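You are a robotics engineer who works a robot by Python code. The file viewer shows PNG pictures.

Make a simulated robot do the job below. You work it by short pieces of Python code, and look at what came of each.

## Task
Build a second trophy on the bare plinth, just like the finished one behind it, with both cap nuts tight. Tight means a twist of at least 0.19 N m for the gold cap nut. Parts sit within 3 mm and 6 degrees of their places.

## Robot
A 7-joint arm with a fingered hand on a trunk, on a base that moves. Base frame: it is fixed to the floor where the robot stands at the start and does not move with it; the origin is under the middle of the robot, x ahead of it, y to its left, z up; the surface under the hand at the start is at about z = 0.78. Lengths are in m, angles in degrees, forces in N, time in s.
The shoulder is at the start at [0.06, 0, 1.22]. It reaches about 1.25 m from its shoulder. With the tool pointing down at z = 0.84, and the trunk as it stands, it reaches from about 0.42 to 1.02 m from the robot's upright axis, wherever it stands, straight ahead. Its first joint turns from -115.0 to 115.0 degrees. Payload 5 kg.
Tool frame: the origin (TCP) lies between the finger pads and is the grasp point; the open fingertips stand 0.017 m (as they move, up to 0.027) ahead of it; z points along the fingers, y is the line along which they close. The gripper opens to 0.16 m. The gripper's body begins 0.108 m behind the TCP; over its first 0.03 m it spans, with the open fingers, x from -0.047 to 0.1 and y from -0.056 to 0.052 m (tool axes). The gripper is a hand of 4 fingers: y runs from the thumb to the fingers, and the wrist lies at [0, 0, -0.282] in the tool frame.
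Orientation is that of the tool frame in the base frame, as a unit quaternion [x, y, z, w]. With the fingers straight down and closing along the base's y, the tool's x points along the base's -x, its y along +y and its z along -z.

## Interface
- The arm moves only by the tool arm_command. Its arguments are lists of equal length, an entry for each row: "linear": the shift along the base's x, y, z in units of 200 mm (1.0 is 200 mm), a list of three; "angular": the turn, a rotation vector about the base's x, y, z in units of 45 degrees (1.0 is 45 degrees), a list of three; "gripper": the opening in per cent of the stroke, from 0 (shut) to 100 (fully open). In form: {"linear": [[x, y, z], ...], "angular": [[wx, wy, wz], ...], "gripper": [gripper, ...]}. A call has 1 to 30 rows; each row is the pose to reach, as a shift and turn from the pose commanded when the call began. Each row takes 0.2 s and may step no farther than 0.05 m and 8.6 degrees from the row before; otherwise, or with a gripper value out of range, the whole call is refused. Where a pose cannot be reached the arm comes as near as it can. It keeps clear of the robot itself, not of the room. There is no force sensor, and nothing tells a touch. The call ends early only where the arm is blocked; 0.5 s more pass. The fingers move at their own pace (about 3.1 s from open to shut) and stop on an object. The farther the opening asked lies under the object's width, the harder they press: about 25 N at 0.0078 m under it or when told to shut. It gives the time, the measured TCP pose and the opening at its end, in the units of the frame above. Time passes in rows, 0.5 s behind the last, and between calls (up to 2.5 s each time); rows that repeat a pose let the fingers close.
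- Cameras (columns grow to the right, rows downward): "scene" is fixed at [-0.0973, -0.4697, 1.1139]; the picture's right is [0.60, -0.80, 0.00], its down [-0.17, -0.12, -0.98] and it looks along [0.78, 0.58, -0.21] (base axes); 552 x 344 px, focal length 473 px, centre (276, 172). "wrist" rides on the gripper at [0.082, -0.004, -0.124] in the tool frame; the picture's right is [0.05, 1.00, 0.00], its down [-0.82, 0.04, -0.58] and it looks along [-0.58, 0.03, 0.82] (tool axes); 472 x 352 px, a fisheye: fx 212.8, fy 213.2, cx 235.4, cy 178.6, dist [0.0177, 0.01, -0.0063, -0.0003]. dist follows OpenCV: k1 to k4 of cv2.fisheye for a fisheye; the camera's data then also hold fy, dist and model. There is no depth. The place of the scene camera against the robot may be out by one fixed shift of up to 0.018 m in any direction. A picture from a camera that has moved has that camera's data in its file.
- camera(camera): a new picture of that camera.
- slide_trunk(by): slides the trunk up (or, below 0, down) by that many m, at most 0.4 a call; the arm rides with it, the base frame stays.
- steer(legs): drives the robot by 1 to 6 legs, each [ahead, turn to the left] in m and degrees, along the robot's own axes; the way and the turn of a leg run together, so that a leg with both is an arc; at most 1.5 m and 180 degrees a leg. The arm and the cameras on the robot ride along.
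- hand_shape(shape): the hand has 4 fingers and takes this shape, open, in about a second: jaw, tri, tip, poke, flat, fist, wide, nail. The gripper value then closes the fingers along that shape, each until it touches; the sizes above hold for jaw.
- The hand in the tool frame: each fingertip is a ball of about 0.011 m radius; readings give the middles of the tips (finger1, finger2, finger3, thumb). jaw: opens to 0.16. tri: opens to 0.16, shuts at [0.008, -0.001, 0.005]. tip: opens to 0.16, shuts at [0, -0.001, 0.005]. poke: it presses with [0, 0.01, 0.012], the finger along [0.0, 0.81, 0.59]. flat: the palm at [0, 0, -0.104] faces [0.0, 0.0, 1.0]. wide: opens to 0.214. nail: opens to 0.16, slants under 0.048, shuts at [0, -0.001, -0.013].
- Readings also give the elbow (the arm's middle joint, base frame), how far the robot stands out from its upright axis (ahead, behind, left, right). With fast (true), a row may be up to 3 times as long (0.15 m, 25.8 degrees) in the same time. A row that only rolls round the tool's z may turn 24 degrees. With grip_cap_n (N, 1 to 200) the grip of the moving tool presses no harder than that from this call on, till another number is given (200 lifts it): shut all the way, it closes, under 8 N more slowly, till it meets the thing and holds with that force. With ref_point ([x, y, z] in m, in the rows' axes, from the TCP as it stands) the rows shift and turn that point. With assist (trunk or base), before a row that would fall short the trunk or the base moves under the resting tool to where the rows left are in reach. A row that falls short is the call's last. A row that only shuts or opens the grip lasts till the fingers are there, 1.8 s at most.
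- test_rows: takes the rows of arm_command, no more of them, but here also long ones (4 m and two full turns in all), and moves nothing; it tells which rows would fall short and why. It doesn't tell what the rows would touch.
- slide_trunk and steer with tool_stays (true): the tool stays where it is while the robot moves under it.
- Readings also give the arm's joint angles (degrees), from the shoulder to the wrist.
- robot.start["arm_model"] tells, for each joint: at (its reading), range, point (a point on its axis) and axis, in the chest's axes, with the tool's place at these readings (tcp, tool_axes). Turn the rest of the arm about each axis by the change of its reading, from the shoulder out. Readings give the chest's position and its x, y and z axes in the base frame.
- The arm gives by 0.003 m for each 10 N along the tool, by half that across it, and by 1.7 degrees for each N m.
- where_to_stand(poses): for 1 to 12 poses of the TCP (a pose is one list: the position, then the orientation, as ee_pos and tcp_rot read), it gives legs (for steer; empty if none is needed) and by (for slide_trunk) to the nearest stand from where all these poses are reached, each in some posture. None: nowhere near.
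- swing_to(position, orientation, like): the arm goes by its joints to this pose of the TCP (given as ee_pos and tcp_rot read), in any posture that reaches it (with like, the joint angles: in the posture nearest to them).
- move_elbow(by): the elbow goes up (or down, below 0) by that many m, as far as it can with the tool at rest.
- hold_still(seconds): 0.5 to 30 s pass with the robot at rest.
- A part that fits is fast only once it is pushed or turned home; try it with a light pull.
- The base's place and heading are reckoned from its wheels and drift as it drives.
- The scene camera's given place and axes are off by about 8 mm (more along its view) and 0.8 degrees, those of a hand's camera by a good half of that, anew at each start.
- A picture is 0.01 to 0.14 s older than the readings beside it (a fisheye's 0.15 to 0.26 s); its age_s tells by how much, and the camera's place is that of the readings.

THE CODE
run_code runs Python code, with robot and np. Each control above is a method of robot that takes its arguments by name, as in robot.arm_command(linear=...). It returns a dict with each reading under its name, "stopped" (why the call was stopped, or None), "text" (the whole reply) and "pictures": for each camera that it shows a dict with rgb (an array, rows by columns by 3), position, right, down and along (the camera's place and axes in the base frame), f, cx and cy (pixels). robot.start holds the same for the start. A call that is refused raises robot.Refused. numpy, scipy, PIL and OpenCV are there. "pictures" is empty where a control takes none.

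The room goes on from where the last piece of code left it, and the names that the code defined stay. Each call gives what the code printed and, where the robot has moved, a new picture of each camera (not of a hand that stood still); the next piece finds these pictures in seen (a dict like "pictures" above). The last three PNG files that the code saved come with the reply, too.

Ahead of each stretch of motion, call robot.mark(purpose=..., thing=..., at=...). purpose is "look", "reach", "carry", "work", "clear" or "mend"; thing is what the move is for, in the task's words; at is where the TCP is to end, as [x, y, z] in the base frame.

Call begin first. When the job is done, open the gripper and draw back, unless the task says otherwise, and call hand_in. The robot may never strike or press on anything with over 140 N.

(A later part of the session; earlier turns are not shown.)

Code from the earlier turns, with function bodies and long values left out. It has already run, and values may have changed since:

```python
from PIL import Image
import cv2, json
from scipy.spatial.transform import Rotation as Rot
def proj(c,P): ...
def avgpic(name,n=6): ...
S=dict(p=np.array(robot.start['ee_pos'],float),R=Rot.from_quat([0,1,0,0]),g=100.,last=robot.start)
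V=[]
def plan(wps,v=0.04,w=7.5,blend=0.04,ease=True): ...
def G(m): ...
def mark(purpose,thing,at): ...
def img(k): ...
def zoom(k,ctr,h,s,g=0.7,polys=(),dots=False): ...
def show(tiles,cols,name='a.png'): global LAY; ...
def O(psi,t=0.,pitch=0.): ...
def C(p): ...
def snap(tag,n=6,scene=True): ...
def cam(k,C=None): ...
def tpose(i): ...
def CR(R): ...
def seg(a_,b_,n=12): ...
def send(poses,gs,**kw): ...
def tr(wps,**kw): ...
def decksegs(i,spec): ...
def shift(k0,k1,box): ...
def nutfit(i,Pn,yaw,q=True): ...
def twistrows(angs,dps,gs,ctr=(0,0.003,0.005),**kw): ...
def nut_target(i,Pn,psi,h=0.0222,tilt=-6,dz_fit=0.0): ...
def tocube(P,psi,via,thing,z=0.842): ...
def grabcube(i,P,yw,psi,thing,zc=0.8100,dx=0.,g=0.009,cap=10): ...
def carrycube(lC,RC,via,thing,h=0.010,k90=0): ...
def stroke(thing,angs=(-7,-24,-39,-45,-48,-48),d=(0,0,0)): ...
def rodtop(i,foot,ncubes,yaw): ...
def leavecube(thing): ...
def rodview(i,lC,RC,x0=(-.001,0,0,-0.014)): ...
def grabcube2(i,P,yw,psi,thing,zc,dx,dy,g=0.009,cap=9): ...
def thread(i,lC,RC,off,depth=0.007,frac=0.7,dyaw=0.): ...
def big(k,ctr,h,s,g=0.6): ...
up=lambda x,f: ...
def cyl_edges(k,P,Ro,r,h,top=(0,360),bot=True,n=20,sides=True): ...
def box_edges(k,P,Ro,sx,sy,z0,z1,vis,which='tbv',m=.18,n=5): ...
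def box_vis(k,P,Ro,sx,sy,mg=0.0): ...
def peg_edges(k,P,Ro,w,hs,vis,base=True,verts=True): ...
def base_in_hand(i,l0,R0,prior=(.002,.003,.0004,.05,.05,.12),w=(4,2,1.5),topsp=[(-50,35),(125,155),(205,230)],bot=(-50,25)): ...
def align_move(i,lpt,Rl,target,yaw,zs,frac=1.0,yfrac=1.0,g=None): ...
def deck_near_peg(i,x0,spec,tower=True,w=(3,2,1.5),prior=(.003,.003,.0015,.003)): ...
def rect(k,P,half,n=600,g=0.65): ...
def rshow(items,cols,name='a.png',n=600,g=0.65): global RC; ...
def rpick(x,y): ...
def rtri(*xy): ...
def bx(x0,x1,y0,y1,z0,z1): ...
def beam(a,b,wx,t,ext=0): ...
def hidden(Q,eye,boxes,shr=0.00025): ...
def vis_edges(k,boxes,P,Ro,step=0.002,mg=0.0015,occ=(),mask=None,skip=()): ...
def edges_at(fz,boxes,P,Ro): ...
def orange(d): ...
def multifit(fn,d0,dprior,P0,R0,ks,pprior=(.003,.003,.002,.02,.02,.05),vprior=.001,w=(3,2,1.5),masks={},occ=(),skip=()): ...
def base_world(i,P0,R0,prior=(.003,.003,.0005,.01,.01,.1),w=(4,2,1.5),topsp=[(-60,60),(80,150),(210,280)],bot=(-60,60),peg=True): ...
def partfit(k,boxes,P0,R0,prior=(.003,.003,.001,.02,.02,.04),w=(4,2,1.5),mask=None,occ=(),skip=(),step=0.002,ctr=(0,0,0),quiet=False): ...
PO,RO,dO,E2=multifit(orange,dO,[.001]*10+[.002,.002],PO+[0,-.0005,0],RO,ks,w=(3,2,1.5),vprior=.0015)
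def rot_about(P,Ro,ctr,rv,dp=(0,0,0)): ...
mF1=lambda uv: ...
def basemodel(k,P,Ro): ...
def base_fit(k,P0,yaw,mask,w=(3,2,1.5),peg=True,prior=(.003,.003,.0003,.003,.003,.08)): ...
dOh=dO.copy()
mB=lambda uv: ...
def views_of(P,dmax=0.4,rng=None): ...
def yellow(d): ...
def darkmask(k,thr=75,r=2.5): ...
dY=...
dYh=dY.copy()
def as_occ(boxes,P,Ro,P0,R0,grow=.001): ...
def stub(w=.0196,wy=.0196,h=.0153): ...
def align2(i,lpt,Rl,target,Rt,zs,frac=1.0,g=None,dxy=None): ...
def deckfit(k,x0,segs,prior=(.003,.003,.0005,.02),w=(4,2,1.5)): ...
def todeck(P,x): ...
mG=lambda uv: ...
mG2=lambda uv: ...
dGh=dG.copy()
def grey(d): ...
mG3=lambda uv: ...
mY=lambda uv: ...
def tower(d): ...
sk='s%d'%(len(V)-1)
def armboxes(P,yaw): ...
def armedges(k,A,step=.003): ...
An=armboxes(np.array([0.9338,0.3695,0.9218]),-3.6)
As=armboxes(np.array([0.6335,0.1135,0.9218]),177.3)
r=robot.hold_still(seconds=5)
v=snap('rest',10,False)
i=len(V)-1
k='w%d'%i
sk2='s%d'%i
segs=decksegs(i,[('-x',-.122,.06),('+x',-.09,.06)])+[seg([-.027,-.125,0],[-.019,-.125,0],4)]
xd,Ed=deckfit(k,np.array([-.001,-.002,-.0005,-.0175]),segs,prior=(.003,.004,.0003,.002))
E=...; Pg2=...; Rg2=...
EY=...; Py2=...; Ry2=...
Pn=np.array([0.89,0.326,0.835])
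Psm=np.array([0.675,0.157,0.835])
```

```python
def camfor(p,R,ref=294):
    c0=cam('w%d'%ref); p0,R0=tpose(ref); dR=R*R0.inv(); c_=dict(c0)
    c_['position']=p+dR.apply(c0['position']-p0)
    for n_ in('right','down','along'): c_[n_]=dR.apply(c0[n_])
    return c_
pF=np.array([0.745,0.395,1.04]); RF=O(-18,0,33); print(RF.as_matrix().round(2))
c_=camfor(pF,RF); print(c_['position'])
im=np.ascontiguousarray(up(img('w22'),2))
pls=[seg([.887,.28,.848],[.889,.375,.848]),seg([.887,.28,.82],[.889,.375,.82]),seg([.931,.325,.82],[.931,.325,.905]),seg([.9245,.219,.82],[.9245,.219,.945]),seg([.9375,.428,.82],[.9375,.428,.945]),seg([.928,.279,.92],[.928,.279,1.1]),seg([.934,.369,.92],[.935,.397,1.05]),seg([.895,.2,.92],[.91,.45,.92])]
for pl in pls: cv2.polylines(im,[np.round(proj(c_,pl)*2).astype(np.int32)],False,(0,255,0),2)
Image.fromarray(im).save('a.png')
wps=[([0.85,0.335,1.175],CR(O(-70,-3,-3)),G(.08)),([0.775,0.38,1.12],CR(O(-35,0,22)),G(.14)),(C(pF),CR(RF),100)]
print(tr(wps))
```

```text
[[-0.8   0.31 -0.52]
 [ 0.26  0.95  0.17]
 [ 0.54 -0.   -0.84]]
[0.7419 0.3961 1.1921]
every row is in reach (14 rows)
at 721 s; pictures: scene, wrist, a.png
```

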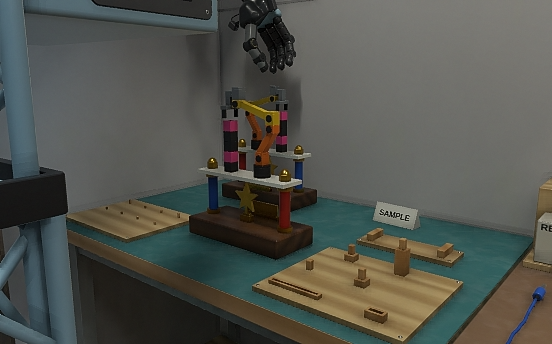

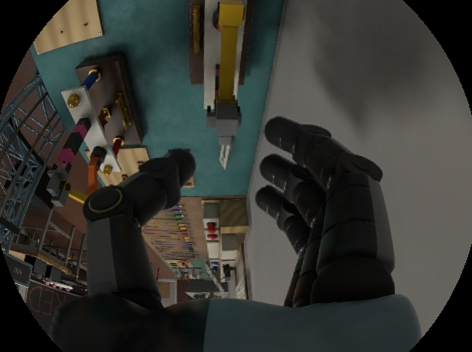

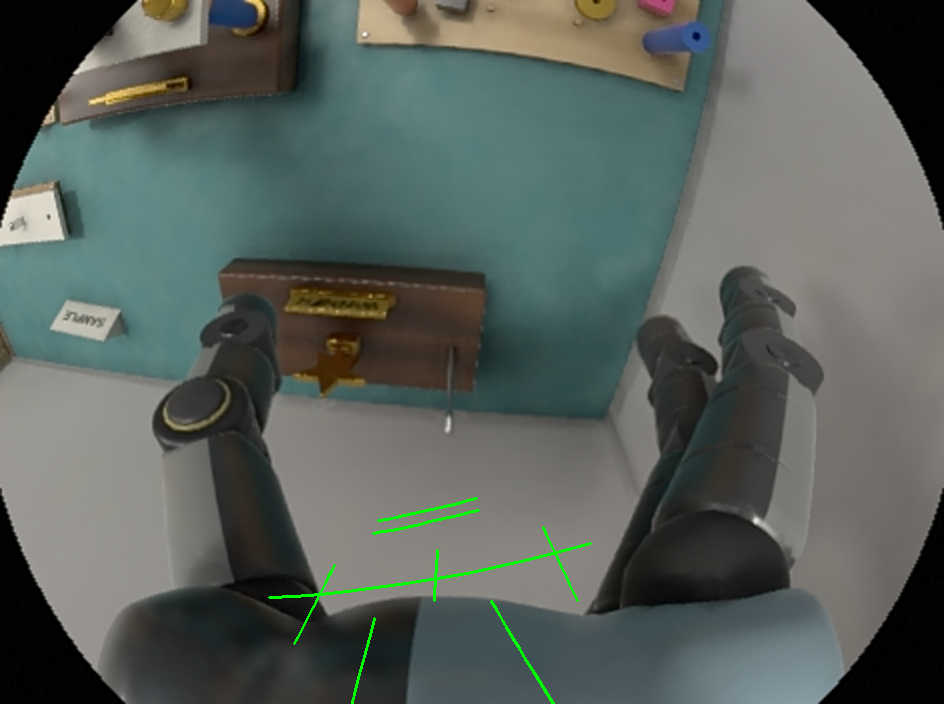

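```python
pF=np.array([0.745,0.39,1.01]); RF=O(-16,0,-20)
c_=camfor(pF,RF); print(c_['position'],pF+RF.apply([0,-.106,0]),pF+RF.apply([0,0,-.282]))
im=np.ascontiguousarray(up(img('w22'),2))
for pl in pls: cv2.polylines(im,[np.round(proj(c_,pl)*2).astype(np.int32)],False,(0,255,0),2)
Image.fromarray(im).save('a.png')
wps=[([0.85,0.34,1.172],CR(O(-68,-3,-17)),G(.08)),([0.77,0.385,1.12],CR(O(-36,0,-19)),G(.13)),(C(pF),CR(RF),100)]
print(tr(wps))
```

```text
[0.6264 0.4242 1.0989] [0.7158 0.2881 1.01  ] [0.6523 0.4166 1.275 ]
every row is in reach (12 rows)
at 721 s; pictures: scene, wrist, a.png
```

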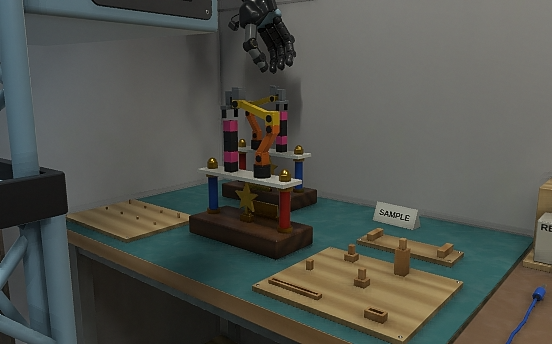

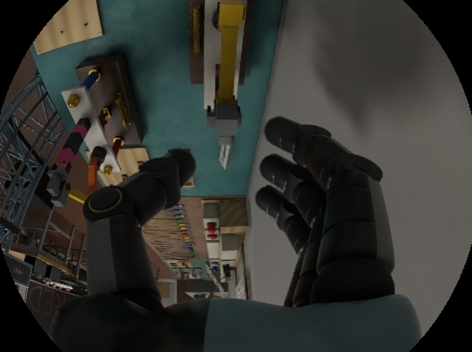

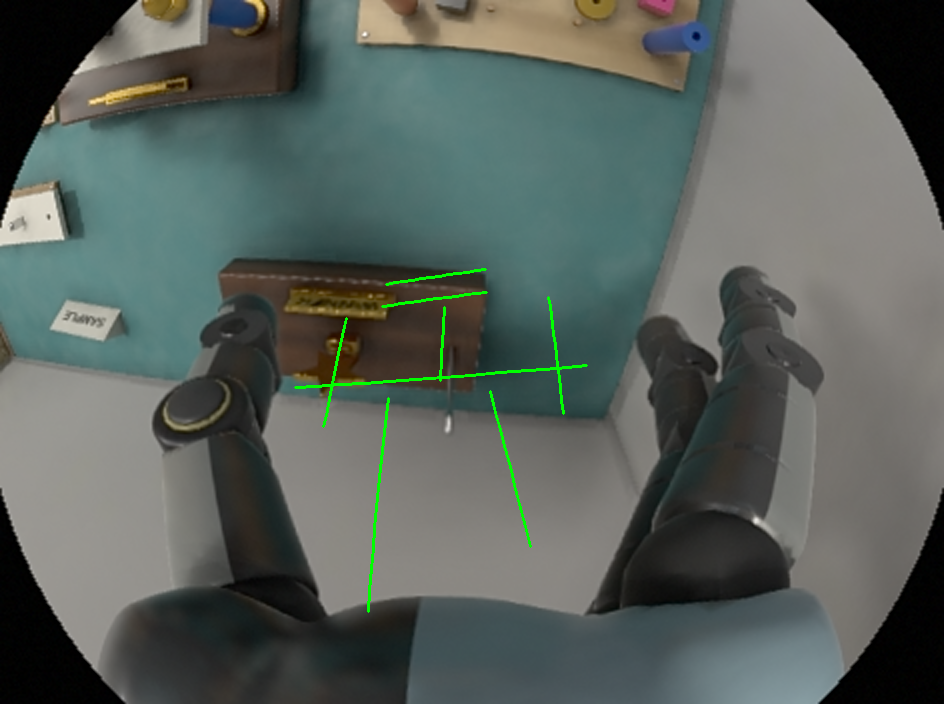

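```python
pF=np.array([0.745,0.405,1.015]); RF=O(-18,0,-21)
wps=[([0.85,0.345,1.172],CR(O(-68,-3,-17)),G(.085)),([0.77,0.395,1.12],CR(O(-37,0,-19)),G(.135)),(C(pF),CR(RF),100)]
mark('clear','trophy',pF)
ps,gs=plan(wps,v=.032,w=7); send(ps+[ps[-1]],gs+[gs[-1]],grip_cap_n=200)
v=snap('drawn back',14,False); v['s']=avgpic('scene',8); v['s']['rgb']=v['s']['rgb'].astype(np.float32); i=len(V)-1; k='w%d'%i
rshow([(k,np.array([0.92,0.325,0.945]),.185)],1,n=1300,g=0.55)
rshow([(k,np.array([0.91,0.326,0.865]),.13),('w266',np.array([0.655,0.158,0.865]),.13)],2,name='b.png',n=900,g=0.55)
```

```text
V295 drawn back: tp=[0.7439 0.4062 1.0151] cam-cmd=[ 2.9  2.7 -0.4] read-cmd=[1.6 3.9 0.2] dR=[-0.33  0.32  0.05] op=0.1106 J=[-29.6, 49.0, 16.2, 103.3, -62.8, 33.7, 22.4]
   tips=[[29.8, 69.6, 6.8], [0.1, 69.1, 7.3], [-29.8, 69.4, 7.1], [-0.4, -70.1, 4.9]]
at 725 s; pictures: scene, wrist, a.png, b.png
```

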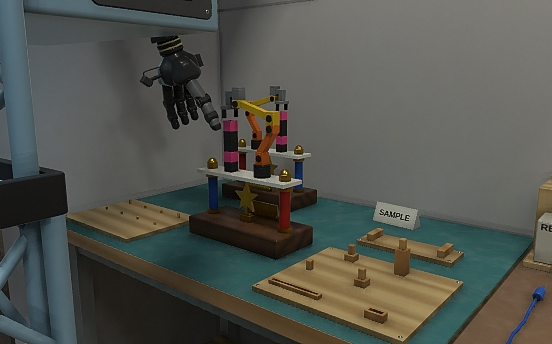

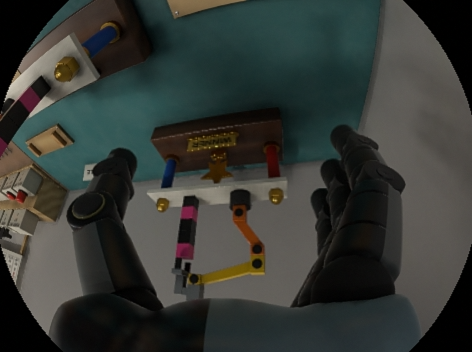

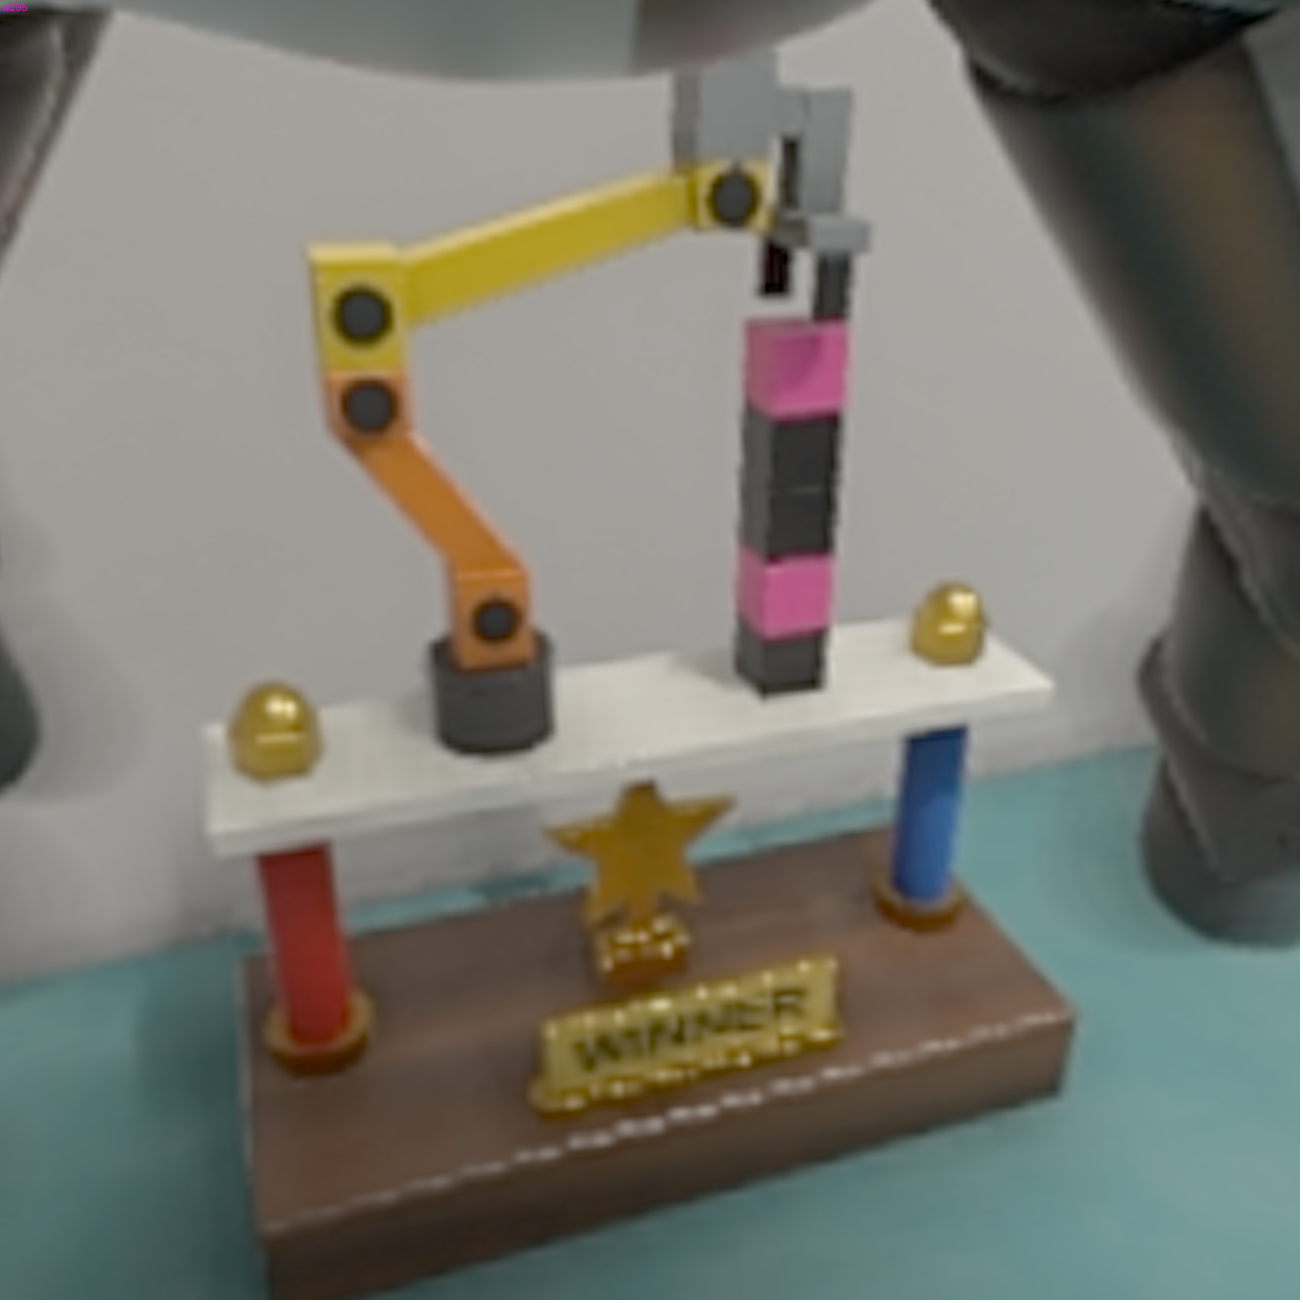

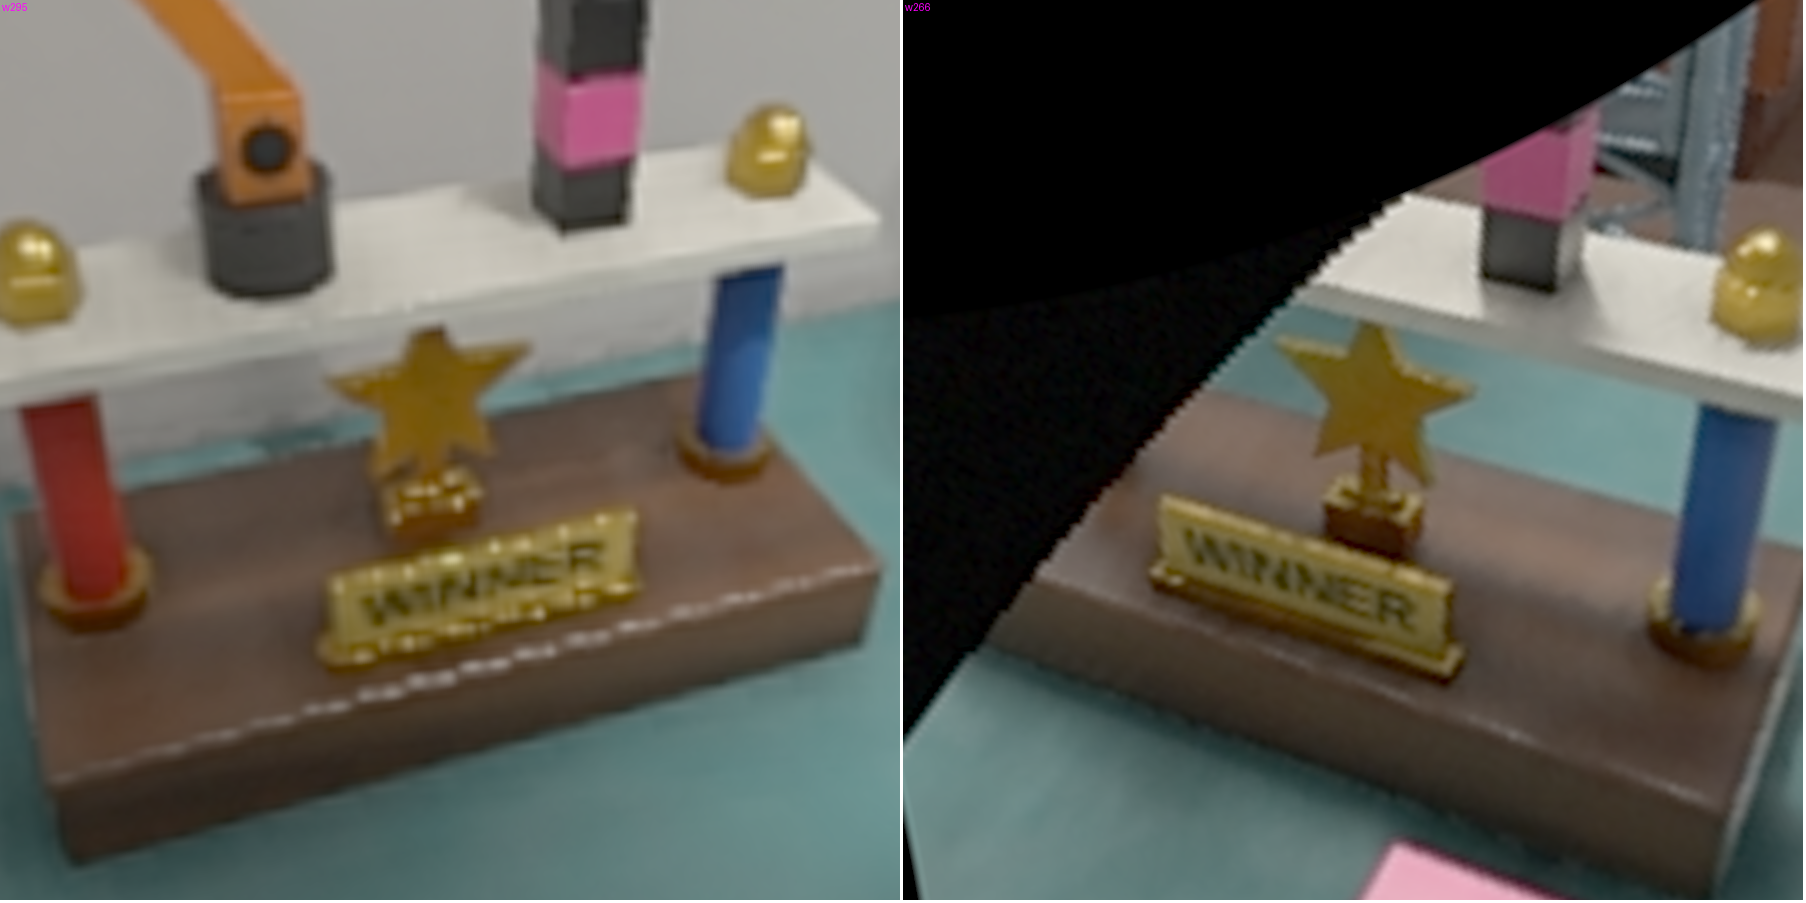

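```python
def onplane(xy,P0,n):
    o,d=rpick(*xy); return o+d*((np.array(P0)-o)@n)/(d@n)
nN=Rot.from_euler('z',-3.6,degrees=True).apply([1,0,0]); nS=Rot.from_euler('z',-2.7,degrees=True).apply([1,0,0])
cN=np.array([0.931,0.3235,0]); cS=np.array([0.6356,0.158,0])
for nm,c0,n_,sg,pts in (('new',cN,nN,-1,dict(starL=(326,380),starR=(531,346),plL=(328,577),plR=(637,509),holdL=(319,650),holdR=(642,580),sockL=(390,511),sockR=(481,493))),
                        ('sample',cS,nS,1,dict(starL=(1274,342),starR=(1477,388),plL=(1161,496),plR=(1451,581),holdL=(1150,572),holdR=(1455,668),sockL=(1326,504),sockR=(1412,525)))):
    t_=np.cross([0,0,1],n_); o={}
    for q,xy in pts.items():
        dpl=.0445 if q.startswith('pl') else .049 if q.startswith('hold') else .008 if q.startswith('sock') else .002
        P=onplane(xy,c0+sg*n_*dpl,n_); o[q]=(round(float((P-c0)@t_)*sg*1000,1),round(float(P[2]),4))
    print(nm,o)
print('sample unchanged',shift('s1' if 's' in V[1] else 's',"s%d"%i,(190,200,312,255)),shift('s246',"s%d"%i,(220,95,245,175)))
```

```text
new {'starL': (-31.8, 0.8839), 'starR': (31.2, 0.8818), 'plL': (-44.7, 0.8489), 'plR': (49.0, 0.8472), 'holdL': (-49.8, 0.8264), 'holdR': (50.9, 0.8221), 'sockL': (-15.9, 0.8354), 'sockR': (13.8, 0.8344)}
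sample {'starL': (-33.1, 0.883), 'starR': (31.7, 0.8844), 'plL': (-49.6, 0.8492), 'plR': (42.3, 0.8496), 'holdL': (-53.1, 0.8223), 'holdR': (46.5, 0.8227), 'sockL': (-13.5, 0.8328), 'sockR': (15.5, 0.8341)}
sample unchanged (array([-0.13,  0.03]), 0.8435) (array([0.02, 0.03]), 0.972)
at 725 s; pictures: none, as the robot has not moved
```

Request:
hand_in()

```text
Handed in.
```

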